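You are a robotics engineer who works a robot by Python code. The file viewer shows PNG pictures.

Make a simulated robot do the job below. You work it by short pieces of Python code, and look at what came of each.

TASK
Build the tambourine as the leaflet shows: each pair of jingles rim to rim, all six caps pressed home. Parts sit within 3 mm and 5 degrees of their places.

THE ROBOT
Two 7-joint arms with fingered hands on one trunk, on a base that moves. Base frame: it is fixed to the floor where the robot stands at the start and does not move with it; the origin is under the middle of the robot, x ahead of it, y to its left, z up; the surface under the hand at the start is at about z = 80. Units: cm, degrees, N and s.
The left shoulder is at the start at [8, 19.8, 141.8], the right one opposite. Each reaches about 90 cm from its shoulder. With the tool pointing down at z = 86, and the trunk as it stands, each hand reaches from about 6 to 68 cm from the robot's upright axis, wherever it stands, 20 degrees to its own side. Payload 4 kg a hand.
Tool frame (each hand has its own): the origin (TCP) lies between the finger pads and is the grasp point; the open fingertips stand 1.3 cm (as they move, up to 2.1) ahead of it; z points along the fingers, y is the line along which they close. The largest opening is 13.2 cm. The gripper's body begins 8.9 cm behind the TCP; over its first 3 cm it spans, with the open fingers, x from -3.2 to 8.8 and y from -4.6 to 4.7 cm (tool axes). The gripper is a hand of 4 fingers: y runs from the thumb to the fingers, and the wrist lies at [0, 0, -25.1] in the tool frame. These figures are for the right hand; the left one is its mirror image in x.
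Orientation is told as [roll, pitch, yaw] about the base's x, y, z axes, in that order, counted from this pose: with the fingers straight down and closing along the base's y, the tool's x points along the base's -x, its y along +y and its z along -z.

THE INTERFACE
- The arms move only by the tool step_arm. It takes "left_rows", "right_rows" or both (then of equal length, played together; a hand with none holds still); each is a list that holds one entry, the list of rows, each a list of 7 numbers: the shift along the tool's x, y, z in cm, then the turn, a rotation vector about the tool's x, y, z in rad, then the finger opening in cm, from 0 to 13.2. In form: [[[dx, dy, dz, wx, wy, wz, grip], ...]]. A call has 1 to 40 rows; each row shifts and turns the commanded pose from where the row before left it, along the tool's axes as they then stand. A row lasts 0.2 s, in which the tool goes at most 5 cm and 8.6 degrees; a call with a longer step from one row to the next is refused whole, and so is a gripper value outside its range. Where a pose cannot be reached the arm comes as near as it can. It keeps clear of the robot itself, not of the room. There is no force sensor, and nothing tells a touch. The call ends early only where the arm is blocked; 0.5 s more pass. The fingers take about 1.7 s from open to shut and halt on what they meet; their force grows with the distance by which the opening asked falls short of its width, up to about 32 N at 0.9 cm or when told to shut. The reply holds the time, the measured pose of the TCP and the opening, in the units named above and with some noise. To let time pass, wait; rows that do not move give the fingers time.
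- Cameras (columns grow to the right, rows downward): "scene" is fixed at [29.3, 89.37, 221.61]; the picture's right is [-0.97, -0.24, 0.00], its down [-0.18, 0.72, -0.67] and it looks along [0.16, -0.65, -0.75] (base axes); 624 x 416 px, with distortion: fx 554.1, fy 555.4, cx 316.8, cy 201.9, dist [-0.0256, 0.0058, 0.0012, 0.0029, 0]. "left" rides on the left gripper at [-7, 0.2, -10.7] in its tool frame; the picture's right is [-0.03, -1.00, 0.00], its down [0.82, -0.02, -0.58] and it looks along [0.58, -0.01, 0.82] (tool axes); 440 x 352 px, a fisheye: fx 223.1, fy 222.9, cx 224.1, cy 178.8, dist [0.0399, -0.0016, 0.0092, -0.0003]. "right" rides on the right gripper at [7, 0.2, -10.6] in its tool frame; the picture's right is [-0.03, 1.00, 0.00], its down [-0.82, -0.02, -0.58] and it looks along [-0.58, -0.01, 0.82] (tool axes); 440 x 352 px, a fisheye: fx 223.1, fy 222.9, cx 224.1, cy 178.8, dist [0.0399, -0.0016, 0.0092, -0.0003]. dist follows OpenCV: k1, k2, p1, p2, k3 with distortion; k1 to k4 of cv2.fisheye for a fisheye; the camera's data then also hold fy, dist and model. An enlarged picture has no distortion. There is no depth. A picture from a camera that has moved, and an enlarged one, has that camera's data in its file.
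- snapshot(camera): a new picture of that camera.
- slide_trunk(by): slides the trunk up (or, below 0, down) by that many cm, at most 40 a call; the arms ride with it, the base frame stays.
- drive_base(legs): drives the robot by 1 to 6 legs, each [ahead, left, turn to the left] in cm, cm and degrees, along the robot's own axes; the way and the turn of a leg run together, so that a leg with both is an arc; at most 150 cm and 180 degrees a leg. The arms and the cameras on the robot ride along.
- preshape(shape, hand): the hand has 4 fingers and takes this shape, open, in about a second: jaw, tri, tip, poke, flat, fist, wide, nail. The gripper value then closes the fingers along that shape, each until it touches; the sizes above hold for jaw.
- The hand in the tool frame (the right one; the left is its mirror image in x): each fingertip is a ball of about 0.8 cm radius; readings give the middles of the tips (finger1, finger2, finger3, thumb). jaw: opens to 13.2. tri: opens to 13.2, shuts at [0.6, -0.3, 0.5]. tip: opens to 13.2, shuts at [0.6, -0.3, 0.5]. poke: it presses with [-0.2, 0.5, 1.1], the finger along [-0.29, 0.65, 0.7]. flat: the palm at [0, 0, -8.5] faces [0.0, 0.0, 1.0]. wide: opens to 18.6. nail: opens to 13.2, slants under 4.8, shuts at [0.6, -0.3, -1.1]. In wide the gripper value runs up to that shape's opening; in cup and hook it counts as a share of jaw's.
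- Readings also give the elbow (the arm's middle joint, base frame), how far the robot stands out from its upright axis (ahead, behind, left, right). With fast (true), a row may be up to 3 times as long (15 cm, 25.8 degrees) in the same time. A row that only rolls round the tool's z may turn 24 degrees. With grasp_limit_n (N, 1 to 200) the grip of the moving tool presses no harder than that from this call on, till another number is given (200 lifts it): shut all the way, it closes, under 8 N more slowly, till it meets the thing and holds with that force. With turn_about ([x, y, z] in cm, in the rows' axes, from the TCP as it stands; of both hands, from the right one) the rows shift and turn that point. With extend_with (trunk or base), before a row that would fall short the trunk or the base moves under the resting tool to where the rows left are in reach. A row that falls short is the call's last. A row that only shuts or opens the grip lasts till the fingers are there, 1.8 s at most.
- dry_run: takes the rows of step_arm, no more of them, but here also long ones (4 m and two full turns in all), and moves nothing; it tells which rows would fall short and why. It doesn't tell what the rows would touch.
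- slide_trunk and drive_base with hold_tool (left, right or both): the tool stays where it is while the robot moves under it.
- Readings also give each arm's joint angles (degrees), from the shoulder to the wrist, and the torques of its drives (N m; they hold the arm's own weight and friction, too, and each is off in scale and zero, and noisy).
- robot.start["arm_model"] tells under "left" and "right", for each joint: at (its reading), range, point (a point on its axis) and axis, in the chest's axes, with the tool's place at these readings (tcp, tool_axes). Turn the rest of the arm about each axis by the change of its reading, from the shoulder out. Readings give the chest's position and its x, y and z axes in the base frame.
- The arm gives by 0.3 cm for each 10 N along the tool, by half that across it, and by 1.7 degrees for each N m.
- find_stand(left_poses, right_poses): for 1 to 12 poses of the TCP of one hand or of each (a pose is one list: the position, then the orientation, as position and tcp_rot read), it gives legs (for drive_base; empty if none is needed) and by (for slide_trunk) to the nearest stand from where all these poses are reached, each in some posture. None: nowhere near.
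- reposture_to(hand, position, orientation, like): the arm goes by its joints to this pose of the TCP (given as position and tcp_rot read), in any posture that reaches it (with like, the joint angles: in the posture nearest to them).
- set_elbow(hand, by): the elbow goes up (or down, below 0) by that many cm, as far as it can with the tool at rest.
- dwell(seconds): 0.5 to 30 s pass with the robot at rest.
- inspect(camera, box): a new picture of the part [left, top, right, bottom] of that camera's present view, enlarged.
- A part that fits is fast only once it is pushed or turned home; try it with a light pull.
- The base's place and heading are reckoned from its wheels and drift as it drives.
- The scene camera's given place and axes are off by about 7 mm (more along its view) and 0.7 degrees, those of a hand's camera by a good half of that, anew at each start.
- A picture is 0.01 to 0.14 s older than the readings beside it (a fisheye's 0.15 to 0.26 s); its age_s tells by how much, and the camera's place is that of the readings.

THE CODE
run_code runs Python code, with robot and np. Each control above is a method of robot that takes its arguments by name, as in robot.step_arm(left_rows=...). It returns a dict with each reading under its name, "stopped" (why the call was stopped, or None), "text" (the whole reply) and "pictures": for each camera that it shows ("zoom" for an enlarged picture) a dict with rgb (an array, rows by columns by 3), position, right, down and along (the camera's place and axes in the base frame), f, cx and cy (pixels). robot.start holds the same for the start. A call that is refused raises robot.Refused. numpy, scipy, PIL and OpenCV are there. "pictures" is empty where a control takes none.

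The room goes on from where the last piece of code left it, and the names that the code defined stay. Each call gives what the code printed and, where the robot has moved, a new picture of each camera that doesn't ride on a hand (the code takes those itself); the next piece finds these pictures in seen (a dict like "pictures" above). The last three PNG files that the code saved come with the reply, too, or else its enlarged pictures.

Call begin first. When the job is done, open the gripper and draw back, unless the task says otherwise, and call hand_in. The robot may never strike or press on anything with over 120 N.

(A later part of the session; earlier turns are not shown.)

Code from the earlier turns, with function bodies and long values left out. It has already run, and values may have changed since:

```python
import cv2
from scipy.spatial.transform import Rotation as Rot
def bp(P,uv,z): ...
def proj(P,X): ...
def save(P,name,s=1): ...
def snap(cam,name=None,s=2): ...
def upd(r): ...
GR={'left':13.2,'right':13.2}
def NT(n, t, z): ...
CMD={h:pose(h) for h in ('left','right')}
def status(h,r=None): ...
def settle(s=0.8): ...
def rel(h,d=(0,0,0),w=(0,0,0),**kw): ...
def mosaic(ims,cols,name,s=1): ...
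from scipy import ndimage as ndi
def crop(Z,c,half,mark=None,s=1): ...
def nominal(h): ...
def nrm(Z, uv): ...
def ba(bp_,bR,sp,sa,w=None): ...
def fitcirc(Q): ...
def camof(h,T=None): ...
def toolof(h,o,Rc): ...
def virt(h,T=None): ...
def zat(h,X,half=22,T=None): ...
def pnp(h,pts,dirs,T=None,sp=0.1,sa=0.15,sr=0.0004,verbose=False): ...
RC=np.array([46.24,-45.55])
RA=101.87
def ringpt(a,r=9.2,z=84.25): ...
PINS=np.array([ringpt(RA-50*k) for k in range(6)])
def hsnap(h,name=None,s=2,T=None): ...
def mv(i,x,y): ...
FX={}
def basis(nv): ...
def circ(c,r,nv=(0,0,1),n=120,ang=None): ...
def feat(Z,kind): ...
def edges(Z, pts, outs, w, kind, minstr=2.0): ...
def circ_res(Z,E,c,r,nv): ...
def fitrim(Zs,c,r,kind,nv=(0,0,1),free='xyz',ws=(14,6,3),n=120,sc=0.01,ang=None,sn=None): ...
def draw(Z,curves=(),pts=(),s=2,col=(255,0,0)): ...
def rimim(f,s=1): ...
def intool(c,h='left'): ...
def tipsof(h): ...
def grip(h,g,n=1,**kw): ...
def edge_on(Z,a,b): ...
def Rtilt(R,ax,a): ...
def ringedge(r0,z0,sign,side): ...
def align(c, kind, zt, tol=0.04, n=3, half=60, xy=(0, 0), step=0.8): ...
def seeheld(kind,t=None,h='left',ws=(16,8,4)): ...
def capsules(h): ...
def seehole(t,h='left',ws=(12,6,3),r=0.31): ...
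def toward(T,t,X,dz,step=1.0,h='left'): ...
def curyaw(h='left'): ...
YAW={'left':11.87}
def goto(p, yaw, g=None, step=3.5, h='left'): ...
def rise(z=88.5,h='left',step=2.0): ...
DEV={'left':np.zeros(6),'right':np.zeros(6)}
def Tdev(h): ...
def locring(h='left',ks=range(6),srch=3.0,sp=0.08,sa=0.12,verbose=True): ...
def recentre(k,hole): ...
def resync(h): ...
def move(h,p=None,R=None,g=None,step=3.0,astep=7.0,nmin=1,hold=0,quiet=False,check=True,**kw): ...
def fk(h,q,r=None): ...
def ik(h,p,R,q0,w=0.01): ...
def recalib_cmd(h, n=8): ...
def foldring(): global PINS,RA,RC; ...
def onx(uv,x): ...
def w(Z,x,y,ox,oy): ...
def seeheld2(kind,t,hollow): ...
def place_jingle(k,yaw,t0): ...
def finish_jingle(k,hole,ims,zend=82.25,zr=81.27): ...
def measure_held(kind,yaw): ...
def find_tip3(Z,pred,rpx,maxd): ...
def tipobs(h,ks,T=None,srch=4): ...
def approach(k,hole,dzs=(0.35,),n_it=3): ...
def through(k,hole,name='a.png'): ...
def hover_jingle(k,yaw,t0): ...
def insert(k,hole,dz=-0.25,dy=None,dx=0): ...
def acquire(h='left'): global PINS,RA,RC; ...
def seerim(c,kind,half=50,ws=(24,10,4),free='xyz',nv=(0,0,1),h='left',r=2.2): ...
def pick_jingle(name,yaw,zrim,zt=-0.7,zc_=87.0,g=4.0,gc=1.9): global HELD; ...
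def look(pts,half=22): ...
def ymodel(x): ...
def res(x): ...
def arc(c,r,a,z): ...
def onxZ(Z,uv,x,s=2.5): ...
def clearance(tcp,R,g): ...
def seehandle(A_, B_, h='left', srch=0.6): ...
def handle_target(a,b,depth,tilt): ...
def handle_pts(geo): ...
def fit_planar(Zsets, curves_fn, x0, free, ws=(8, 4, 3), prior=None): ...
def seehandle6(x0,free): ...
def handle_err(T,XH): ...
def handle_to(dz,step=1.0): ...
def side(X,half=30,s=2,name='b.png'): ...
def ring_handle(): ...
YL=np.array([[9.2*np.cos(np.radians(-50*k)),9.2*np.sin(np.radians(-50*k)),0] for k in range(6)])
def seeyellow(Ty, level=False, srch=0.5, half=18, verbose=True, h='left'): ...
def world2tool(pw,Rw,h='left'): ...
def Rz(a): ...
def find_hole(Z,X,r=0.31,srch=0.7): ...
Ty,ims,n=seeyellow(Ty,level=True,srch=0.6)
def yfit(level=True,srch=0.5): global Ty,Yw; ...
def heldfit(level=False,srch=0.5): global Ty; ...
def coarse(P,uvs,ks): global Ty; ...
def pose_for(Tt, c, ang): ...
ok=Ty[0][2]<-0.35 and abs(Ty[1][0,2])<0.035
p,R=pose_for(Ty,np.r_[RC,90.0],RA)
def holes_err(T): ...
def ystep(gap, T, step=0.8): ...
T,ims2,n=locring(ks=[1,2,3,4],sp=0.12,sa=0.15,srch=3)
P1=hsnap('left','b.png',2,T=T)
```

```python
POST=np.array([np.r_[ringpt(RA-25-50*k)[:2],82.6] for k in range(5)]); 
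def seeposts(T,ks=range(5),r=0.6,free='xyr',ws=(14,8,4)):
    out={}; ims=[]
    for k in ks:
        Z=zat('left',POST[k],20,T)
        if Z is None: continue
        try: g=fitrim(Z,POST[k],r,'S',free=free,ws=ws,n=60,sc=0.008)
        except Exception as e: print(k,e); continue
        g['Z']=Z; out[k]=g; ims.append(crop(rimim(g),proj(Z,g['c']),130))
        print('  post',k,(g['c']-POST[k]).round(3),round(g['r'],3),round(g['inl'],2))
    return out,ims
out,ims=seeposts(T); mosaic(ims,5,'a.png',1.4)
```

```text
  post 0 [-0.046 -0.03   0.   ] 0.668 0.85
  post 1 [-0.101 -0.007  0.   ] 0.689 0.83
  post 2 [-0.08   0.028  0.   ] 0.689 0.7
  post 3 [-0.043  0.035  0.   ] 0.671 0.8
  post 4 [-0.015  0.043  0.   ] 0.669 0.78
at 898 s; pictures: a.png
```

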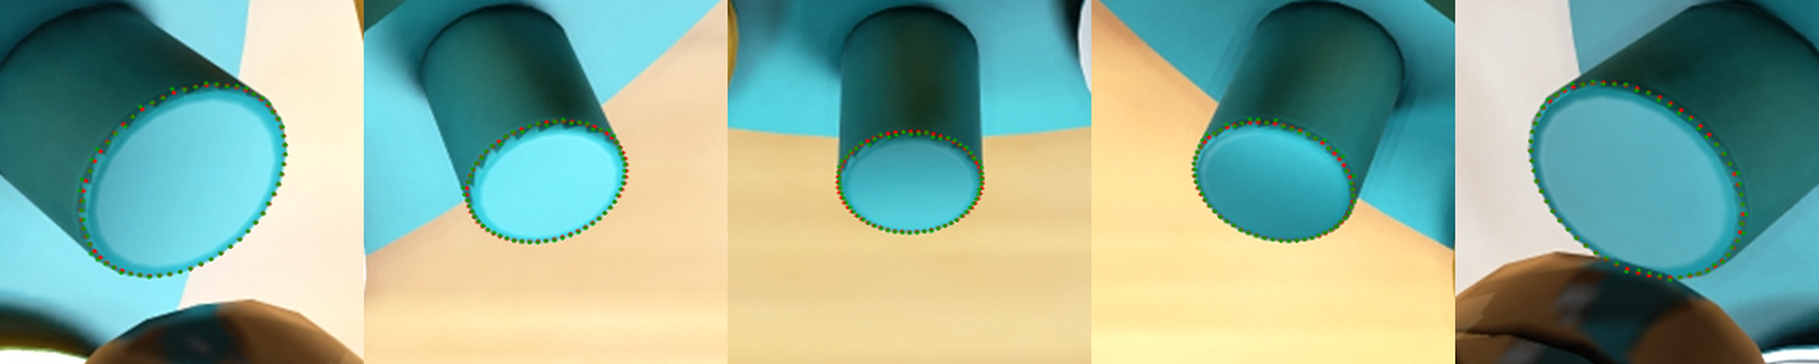

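```python
POST=np.array([bp(out[k]['Z'],proj(out[k]['Z'],out[k]['c']),82.5) for k in range(5)])
print(POST-np.array([np.r_[ringpt(RA-25-50*k)[:2],82.5] for k in range(5)]))
def locposts(pins=(),posts=(1,2,3),sp=0.12,sa=0.15):
    h='left'; T0=Tdev(h); pts,dirs,ims,kk=tipobs(h,pins,T=T0,srch=2.5) if len(pins) else ([],[],[],[])
    for k in posts:
        Z=zat(h,POST[k],20,T0)
        try: g=fitrim(Z,POST[k],0.675,'S',free='xy',ws=(22,10,4),n=60,sc=0.008)
        except Exception as e: continue
        g['Z']=Z; u=proj(Z,g['c']); ims.append(cv2.resize(crop(rimim(g),u,130),(110,110),interpolation=cv2.INTER_AREA))
        if g['inl']>0.5: pts.append(POST[k]); dirs.append(nrm(Z,u)); kk.append('P%d'%k)
    while True:
        T,x=pnp(h,pts,dirs,T=T0,sp=sp,sa=sa,sr=0.0006)
        o,Rc=camof(h,T); c=(np.array(pts)-o)@Rc; c/=np.linalg.norm(c,axis=1,keepdims=True); e=np.linalg.norm(c-dirs,axis=1)*1000
        if e.max()<2.5 or len(pts)<=2: break
        i=int(e.argmax()); pts.pop(i); dirs.pop(i); kk.pop(i)
    DEV[h]=np.r_[T[0]-CMD[h][0],Rot.from_matrix(T[1]@CMD[h][1].T).as_rotvec()]
    print('  loc',kk,'res',np.round(e,1),'dev',DEV[h][:3],np.degrees(DEV[h][3:]))
    return T,ims
ystep(1.5,T); ims=heldfit(); T,ims2=locposts(pins=[2,3]); print(holes_err(T).round(2).tolist())
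ystep(0.45,T,step=0.5); ims=heldfit(); T,ims3=locposts(pins=[]); print(holes_err(T).round(2).tolist())
P1=hsnap('left','b.png',2,T=T); mosaic(ims2+ims3,8,'a.png',2); 
mosaic([side(PINS[k],22,name=None) for k in (3,4,5)],3,'c.png',1.3); status('left')
```

```text
[[ 0.01   0.009  0.   ]
 [-0.006  0.001  0.   ]
 [ 0.017 -0.015  0.   ]
 [ 0.017 -0.042  0.   ]
 [-0.006 -0.026  0.   ]]
  yellow [0, 2, 3, 5] res 0.07 centre [ 0.092  0.085 -0.431] up [ 0.009 -0.01  -1.   ] ang -125.61
  loc ['P1', 'P2', 'P3'] res [0.1 0.  0.1] dev [-0.098 -0.316  0.057] [ 0.111  0.134 -0.245]
[[0.0, -0.03, 1.46], [-0.0, -0.04, 1.49], [-0.01, -0.05, 1.5], [-0.02, -0.04, 1.49], [-0.02, -0.04, 1.47], [-0.01, -0.03, 1.44]]
  yellow [0, 2, 3, 5] res 0.02 centre [ 0.093  0.079 -0.437] up [ 0.013 -0.009 -1.   ] ang -125.6
  loc ['P1', 'P3'] res [0.1 0.1] dev [-0.052 -0.304  0.026] [ 0.174  0.11  -0.301]
[[0.06, 0.02, 0.46], [0.05, 0.01, 0.43], [0.05, 0.01, 0.4], [0.04, 0.01, 0.38], [0.04, 0.02, 0.4], [0.04, 0.03, 0.43]]
left pos [ 46.7  -45.57  85.01] NT [ 60.37  -24.758  85.01 ] rpy [-0.8, 0.9, 156.2] grip 12.49 err [-0.048 -0.093 -0.002] [ 0.175 -0.286 -0.18 ] j [-36.4, 16.9, 10.9, 77.7, 129.9, 132.8, 75.3] stopped None t 900.7
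at 901 s; pictures: scene, b.png, a.png, c.png
```

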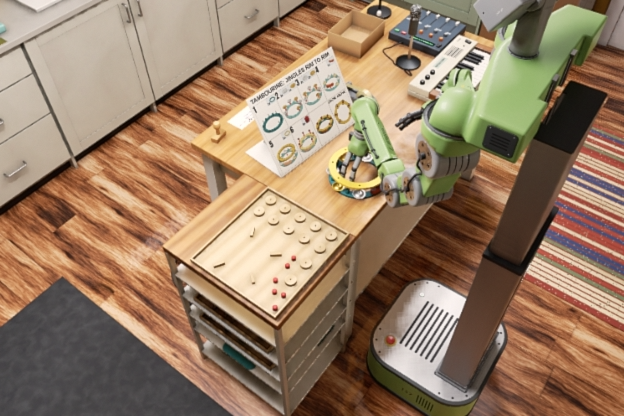

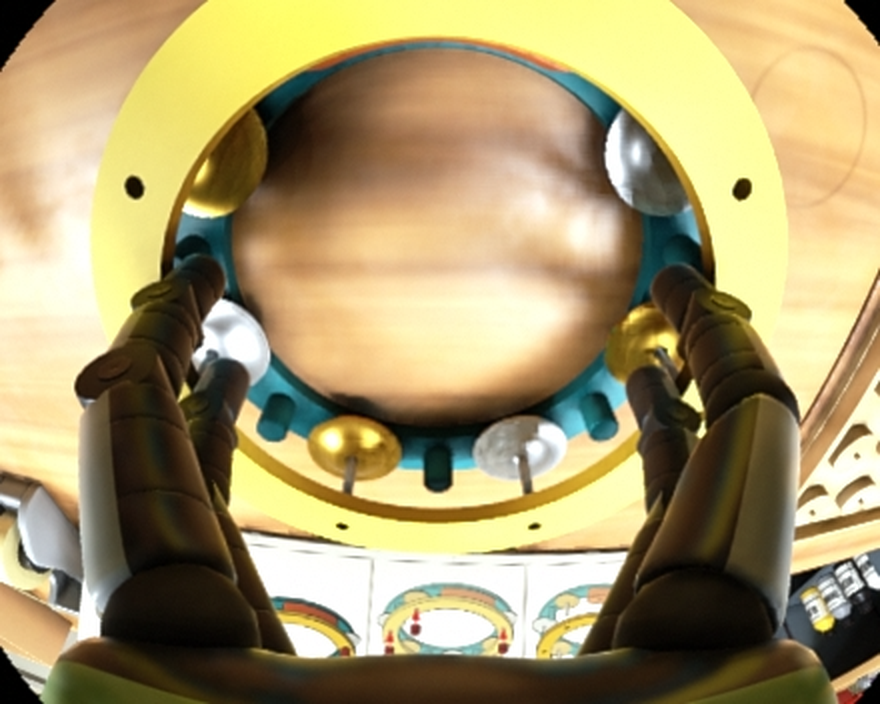

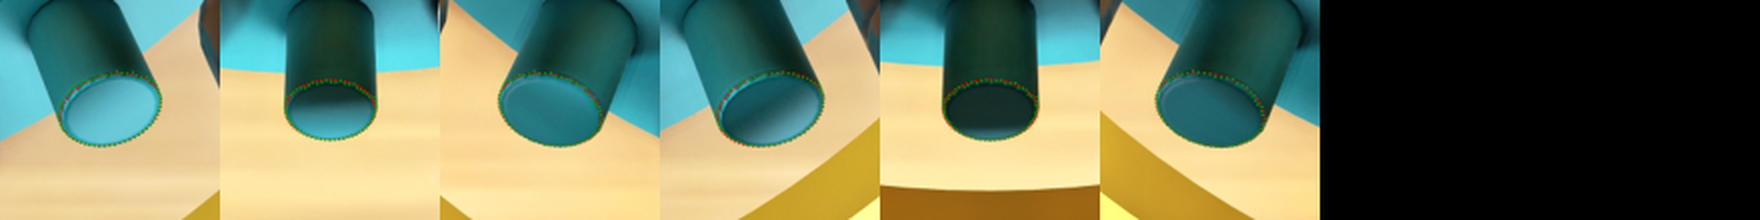

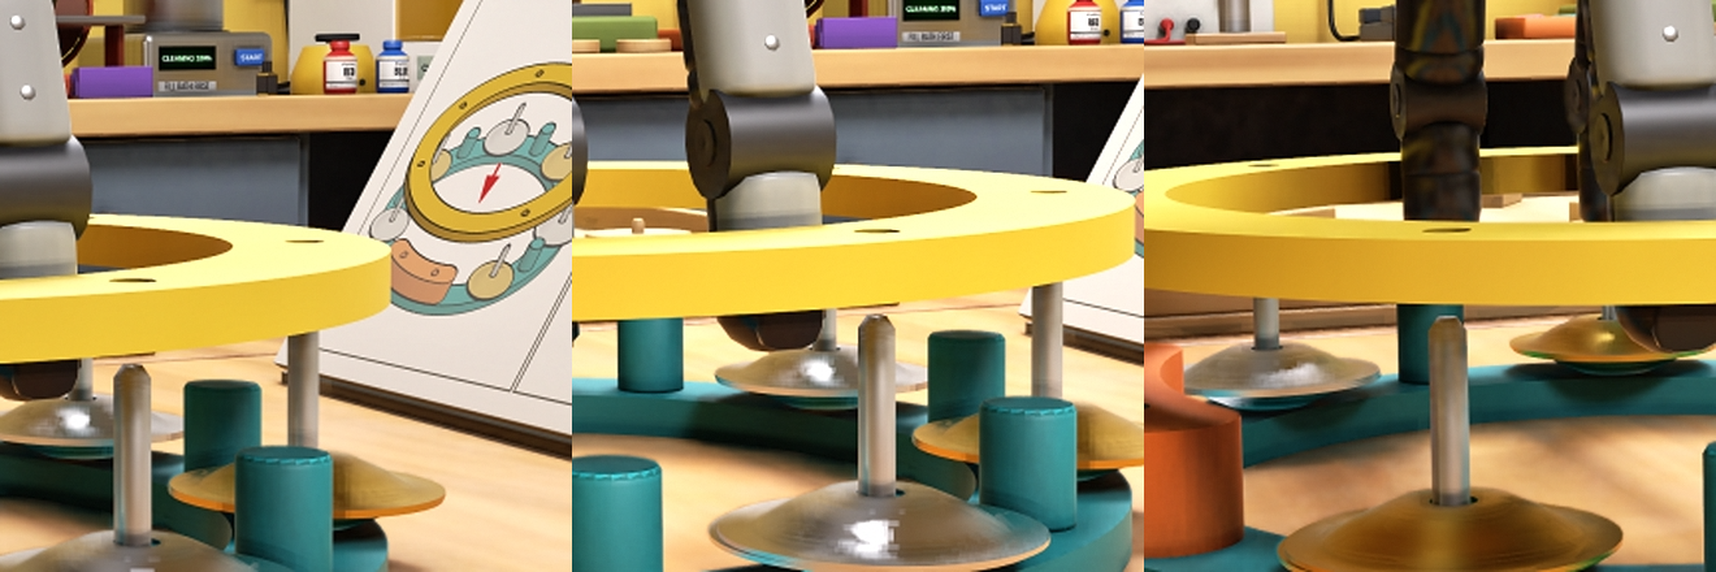

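```python
ystep(-0.3,T,step=0.2); ims=heldfit(); T,ims3=locposts(pins=[]); print(holes_err(T).round(2).tolist()); status('left')
mosaic([side(PINS[k],22,name=None) for k in (3,4,5)],3,'c.png',1.3); mosaic(ims,4,'a.png',1)
```

```text
yellow [0, 2, 3, 5] res 0.04 centre [ 0.099  0.111 -0.439] up [ 0.005 -0.01  -1.   ] ang -125.57
  loc ['P3'] res [0.] dev [-0.031 -0.284  0.022] [ 0.176  0.109 -0.295]
[[0.02, -0.01, -0.35], [0.02, -0.02, -0.29], [0.02, -0.02, -0.24], [0.01, -0.02, -0.23], [0.01, -0.01, -0.27], [0.02, -0.01, -0.34]]
left pos [ 46.7  -45.48  84.4 ] NT [ 60.337 -24.674  84.4  ] rpy [-0.5, 1.1, 156.4] grip 12.58 err [-0.     0.015  0.113] [ 0.021 -0.196 -0.038] j [-36.3, 16.6, 10.1, 77.9, 131.5, 130.7, 76.8] stopped None t 902.6
at 903 s; pictures: scene, c.png, a.png
```

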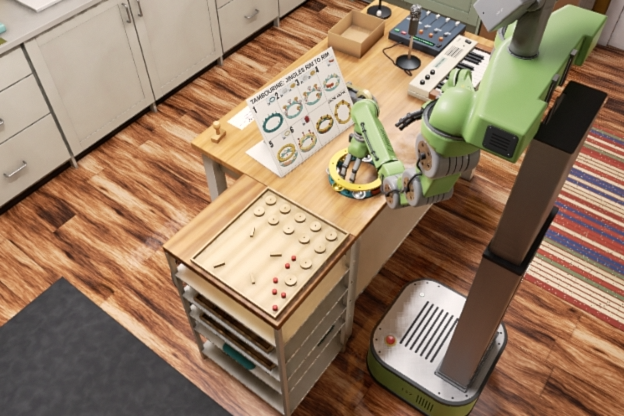

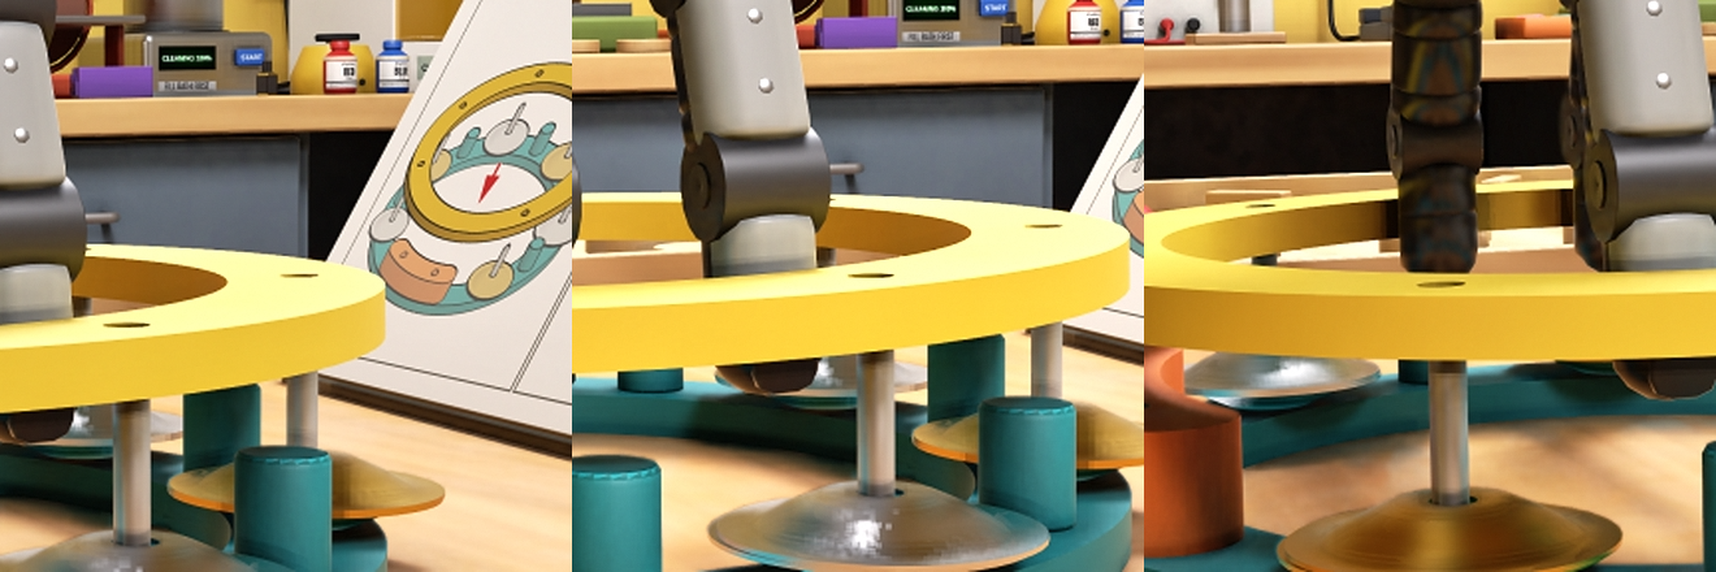

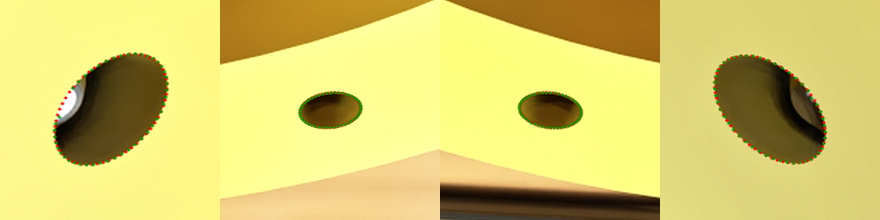

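```python
rel('left',[0,0,-0.7],step=0.2,check=False); settle(0.6); status('left')
p,R=CMD['left']
ims=[zat('left',Tdev('left')[0]+Tdev('left')[1]@(Ty[0]+Ty[1]@YL[k]),18,Tdev('left'))['rgb'] for k in (0,2,3,5)]
mosaic([side(PINS[k],22,name=None) for k in (3,4,5)],3,'c.png',1.3); mosaic(ims,4,'a.png',1)
```

```text
left pos [ 46.69 -45.6   83.69] NT [ 60.372 -24.789  83.69 ] rpy [-0.6, 1.0, 156.2] grip 12.6 err [-0.01  -0.105  0.103] [ 0.153 -0.145 -0.236] j [-36.4, 17.0, 9.2, 77.3, 132.8, 128.8, 78.1] stopped None t 903.7
left pos [ 46.7  -45.59  83.69] NT [ 60.378 -24.776  83.69 ] rpy [-0.5, 1.1, 156.3] grip 12.57 err [-0.    -0.095  0.103] [ 0.021 -0.196 -0.138] j [-36.3, 16.9, 9.2, 77.3, 132.8, 128.8, 78.1] stopped None t 904.3
at 904 s; pictures: scene, c.png, a.png
```

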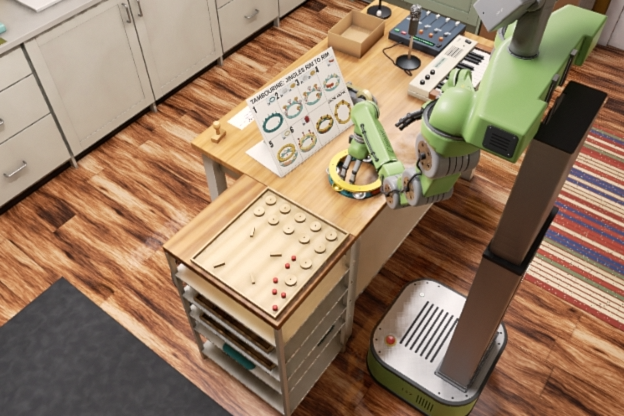

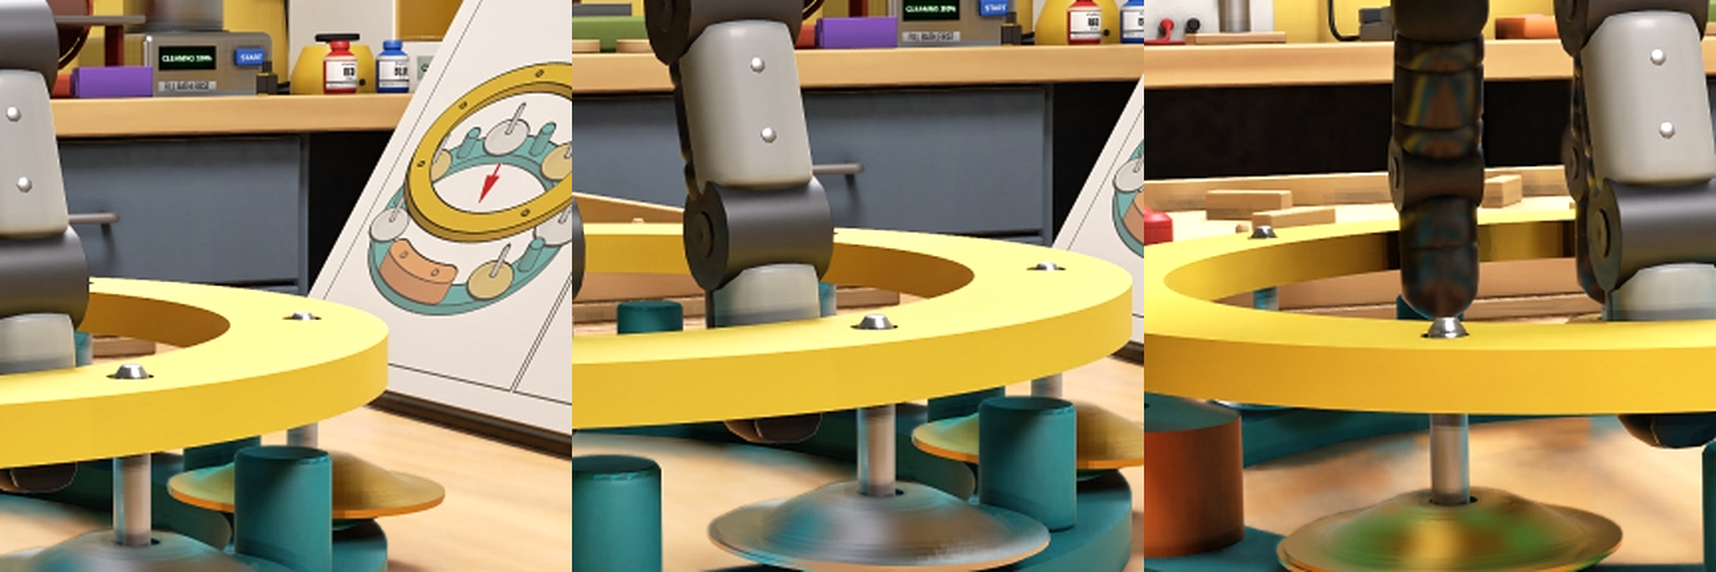

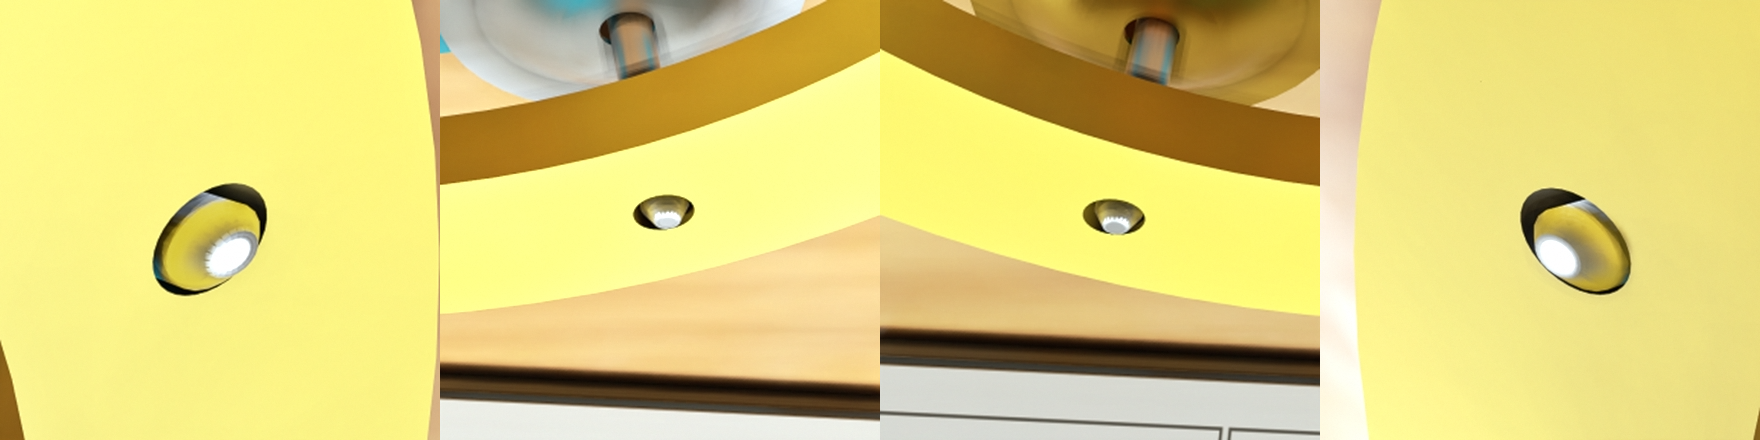

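```python
rel('left',[0,0,-0.35],step=0.2,check=False); settle(0.5)
a=[side(PINS[4],22,name=None)]
grip('left',12.0); settle(0.5); grip('left',10.5); 
a+=[side(PINS[k],22,name=None) for k in (4,5)]
mosaic(a,3,'c.png',1.3)
p,R=CMD['left']; rel('left',[0,0,1.5],step=0.7,quiet=True); move('left',[p[0],p[1],89.0],156.2); settle(0.5)
P1=snap('left','b.png',2)
```

```text
left pos [ 46.6  -45.58  83.33] NT [ 60.281 -24.804  83.33 ] rpy [-0.5, 1.2, 156.2] grip 12.66 err [-0.1   -0.085  0.093] [-0.019 -0.288 -0.238] j [-36.3, 17.0, 8.8, 77.1, 133.4, 127.8, 78.6] stopped None t 905.2
left pos [ 46.76 -45.56  89.05] NT [ 60.422 -24.726  89.05 ] rpy [0.1, 0.1, 156.4] grip 10.23 err [ 0.06  -0.065  0.05 ] [-0.132 -0.051  0.2  ] j [-35.7, 15.6, 17.2, 78.8, 122.3, 144.9, 66.3] stopped None t 910.6
at 911 s; pictures: scene, c.png, b.png
```

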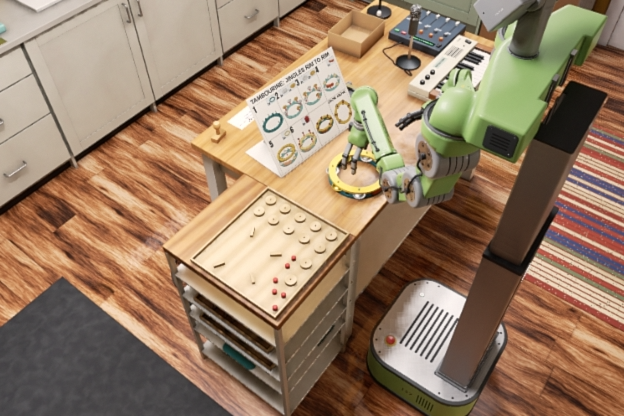

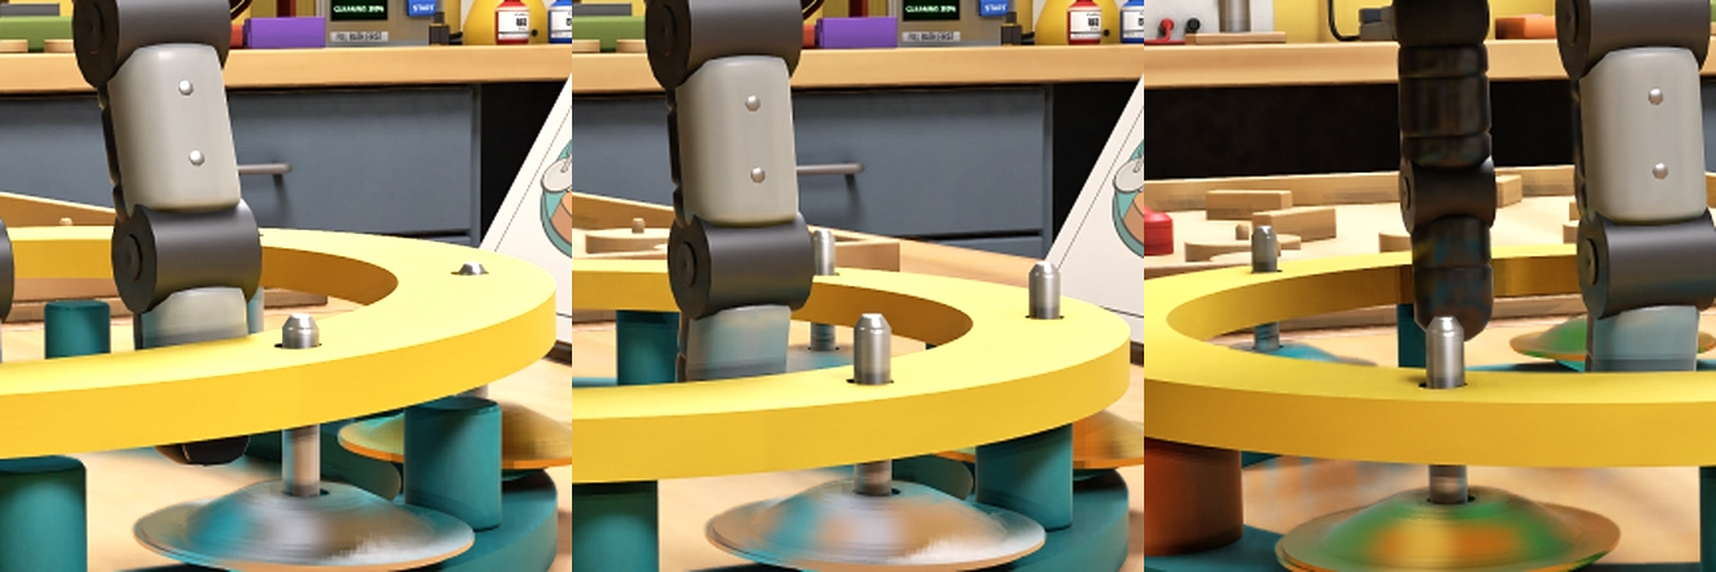

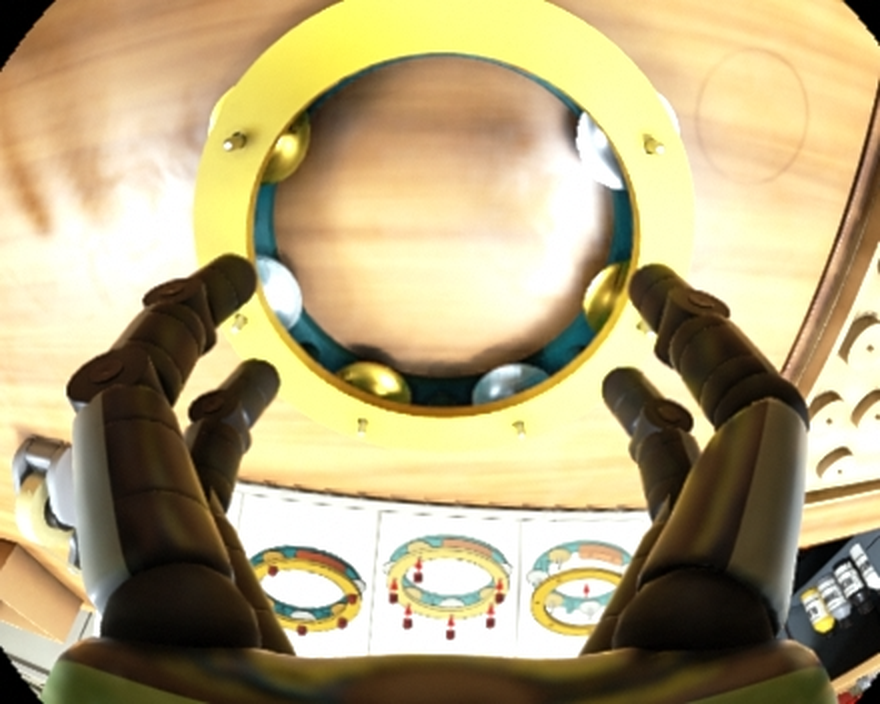

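```python
T,ims2,n=locring(sp=0.15,sa=0.2,srch=4); mosaic(ims2,6,'a.png',2)
Zs=[robot.inspect(camera='left',box=b)['pictures']['zoom']['rgb'][::-1,::-1] for b in ([185,255,265,330],[115,255,195,330])]
mosaic(Zs,2,'b.png',1.8)
print({k:v for k,v in FX.items() if k.startswith('c')})
```

```text
loc [0, 1, 2, 3, 4, 5] res [0.7 0.4 0.3 0.1 0.7 0.5] dev [-0.068 -0.413  0.143] [-0.052 -0.098  0.017]
{'c1': array([58.977,  7.732, 81.69 ]), 'c2': array([61.747,  7.371, 81.59 ]), 'c3': array([62.52 ,  3.471, 81.488]), 'c4': array([60.227, -2.612, 81.166]), 'c5': array([59.398, -5.551, 81.69 ]), 'c6': array([60.171, 12.37 , 81.69 ])}
at 911 s; pictures: a.png, b.png
```

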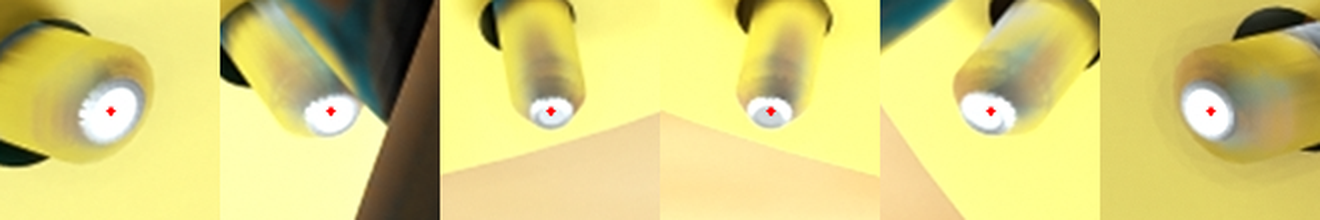

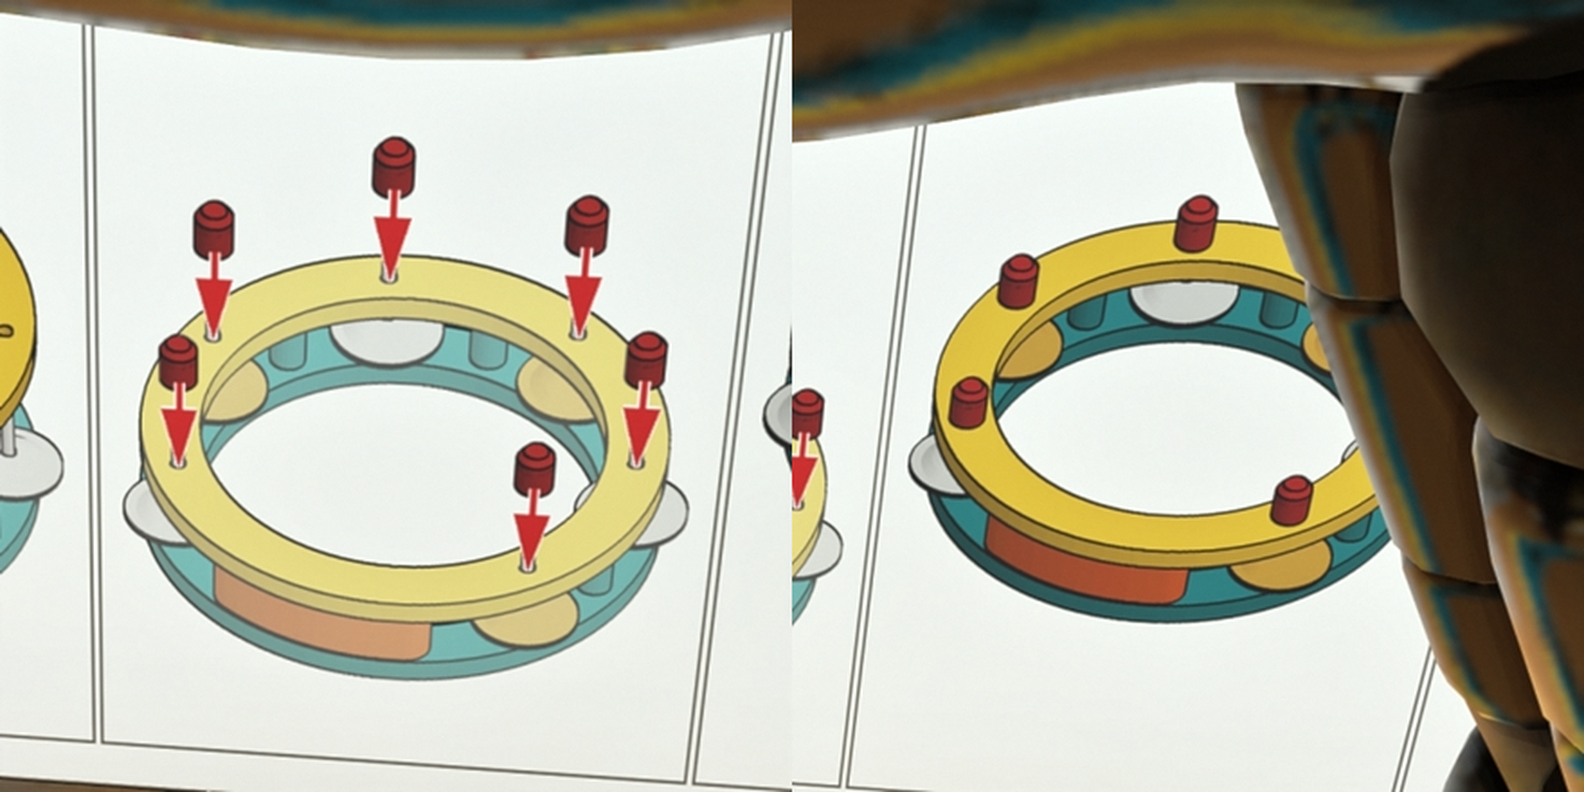

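```python
foldring(); YAW['left']=156.2
rise(91); 
r=upd(robot.preshape(shape='jaw',hand='left')); GR['left']=13.2
goto(NT(60,25,89.5),156.2,g=6.0); settle(0.6); status('left')
P1=hsnap('left','b.png',2)
CAP={k:FX[k].copy() for k in FX if k.startswith('c')}
ims=[]; ZA={}
for k in CAP:
    Z=zat('left',np.r_[CAP[k][:2],81.4],24); ZA[k]=Z
    if Z is not None: ims.append(Z['rgb'])
mosaic(ims,3,'a.png',1.2)
```

```text
ring now [ 46.763 -45.497] 101.72792158276881
left pos [65.03  0.57 89.6 ] NT [60.081 24.889 89.6  ] rpy [0.1, 0.1, 156.4] grip 5.97 err [ 0.034 -0.133  0.1  ] [-0.132 -0.051  0.2  ] j [31.1, 1.9, 35.5, 72.0, 125.8, 140.6, 2.8] stopped None t 917.5
at 917 s; pictures: scene, b.png, a.png
```

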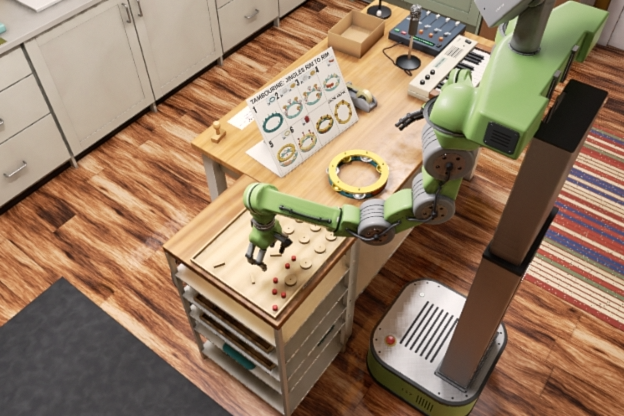

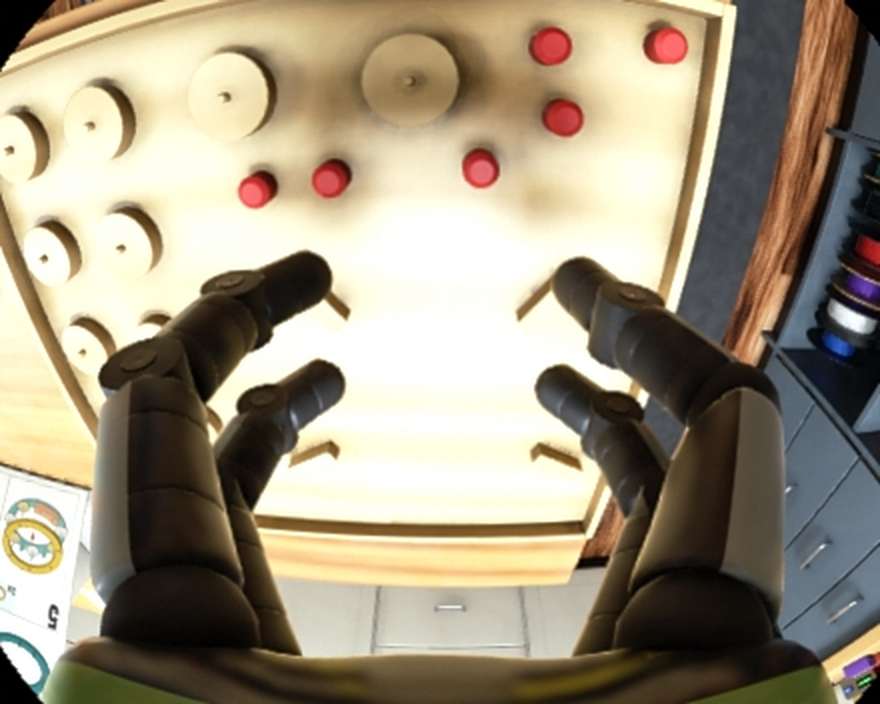

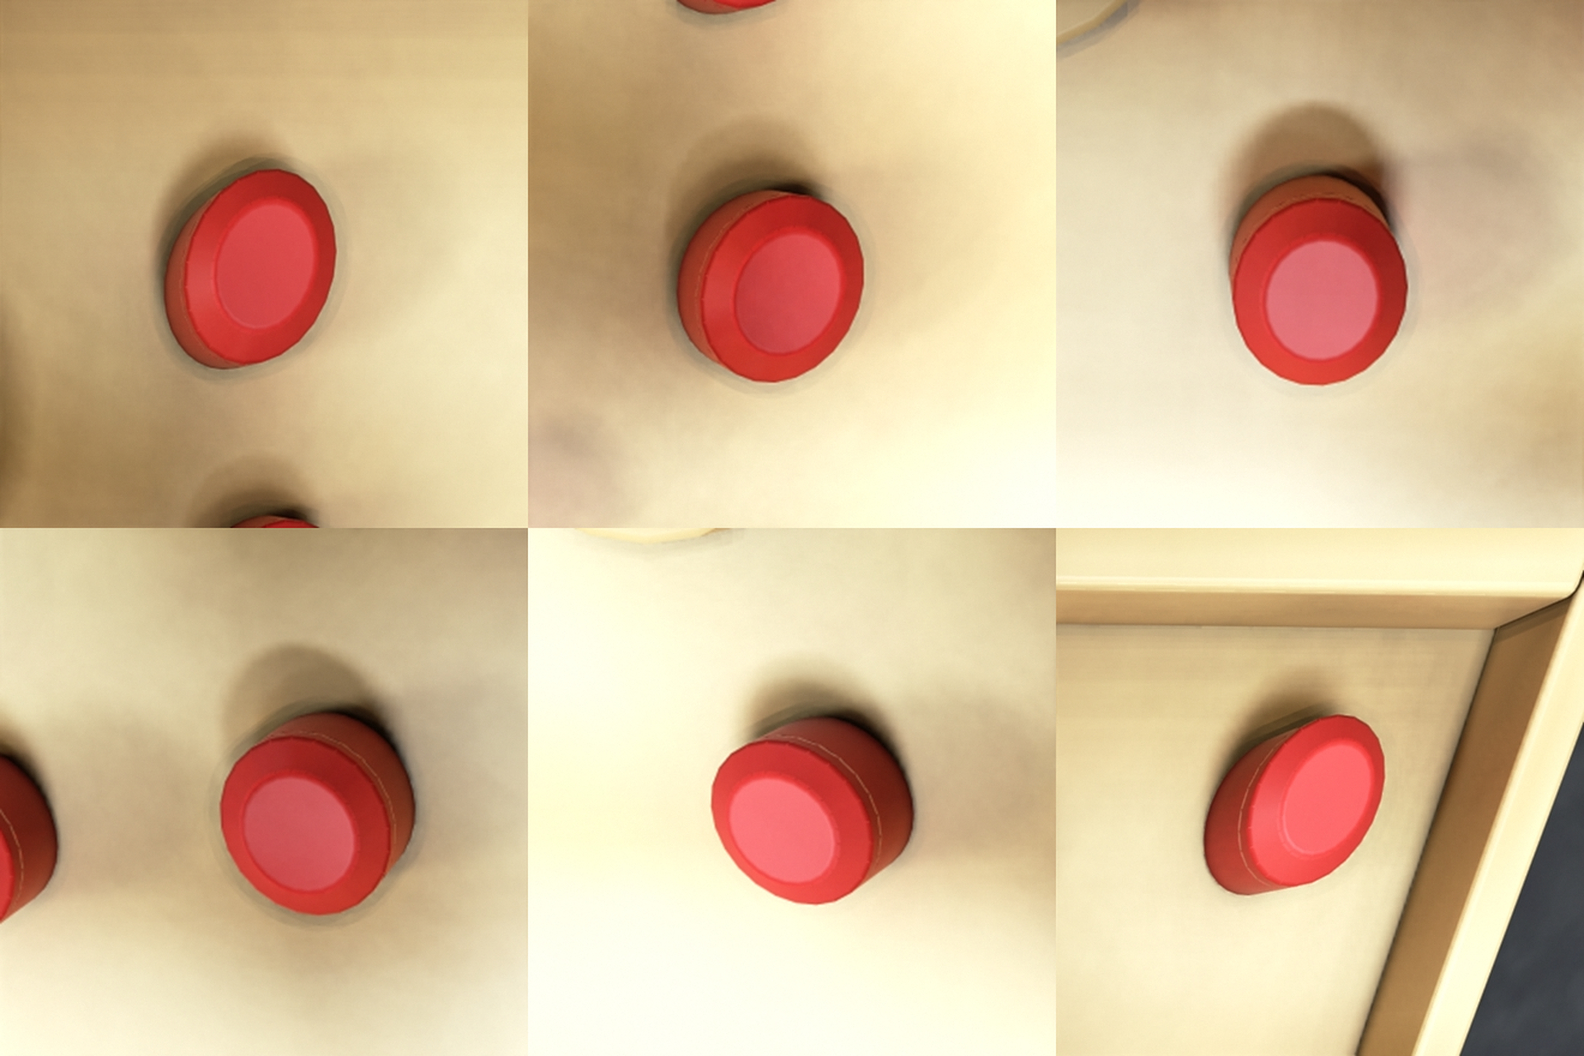

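```python
from scipy.spatial import ConvexHull
def capmodel(geo,n=72):
    r,h1,r2,h2=geo; a=np.linspace(0,2*np.pi,n,endpoint=False); c=np.c_[np.cos(a),np.sin(a)]
    return np.vstack([np.c_[c*r,np.zeros(n)],np.c_[c*r,np.full(n,h1)],np.c_[c*r2,np.full(n,h2)]])
def red_contour(Z,u0):
    a=Z['rgb'].astype(np.float32); f=cv2.GaussianBlur((a[...,0]-a[...,1])/(a[...,0]+a[...,1]+25),(0,0),0.8)
    m=(f>0.27)&(a[...,2]>0.45*a[...,1]); lab,n=ndi.label(m)
    if n==0: return None,None
    sz=ndi.sum(m,lab,range(1,n+1)); cs=np.array(ndi.center_of_mass(m,lab,range(1,n+1)))[:,::-1]
    k=np.argmin(np.linalg.norm(cs-u0,axis=1)+1e4*(sz<800))+1; m=ndi.binary_fill_holes(lab==k)
    c=max(cv2.findContours(m.astype(np.uint8),cv2.RETR_EXTERNAL,cv2.CHAIN_APPROX_NONE)[0],key=len)[:,0].astype(float)
    return c[::3],m
def sil_res(Z,E,base,R,geo):
    u=proj(Z,base+capmodel(geo)@R.T); eq=ConvexHull(u).equations
    return (E@eq[:,:2].T+eq[:,2]).max(1)+0.5
rel('left',NT(50,25,87.5)-CMD['left'][0]); settle(0.6)
P1=hsnap('left','b.png',2)
ZB={}; ims=[]
for k in CAP:
    Z=zat('left',np.r_[CAP[k][:2],81.2],22); ZB[k]=Z
    if Z is not None: ims.append(Z['rgb'])
mosaic(ims,3,'a.png',1.2)
```

```text
left pos [55.64  4.31 87.45] NT [49.974 24.839 87.45 ] rpy [0.1, 0.2, 156.4] grip 5.97 err [-0.084 -0.139 -0.05 ] [-0.172 -0.143  0.2  ] j [39.3, -16.2, 40.4, 86.4, 123.9, 143.2, -7.4] stopped None t 918.8
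at 919 s; pictures: scene, b.png, a.png
```

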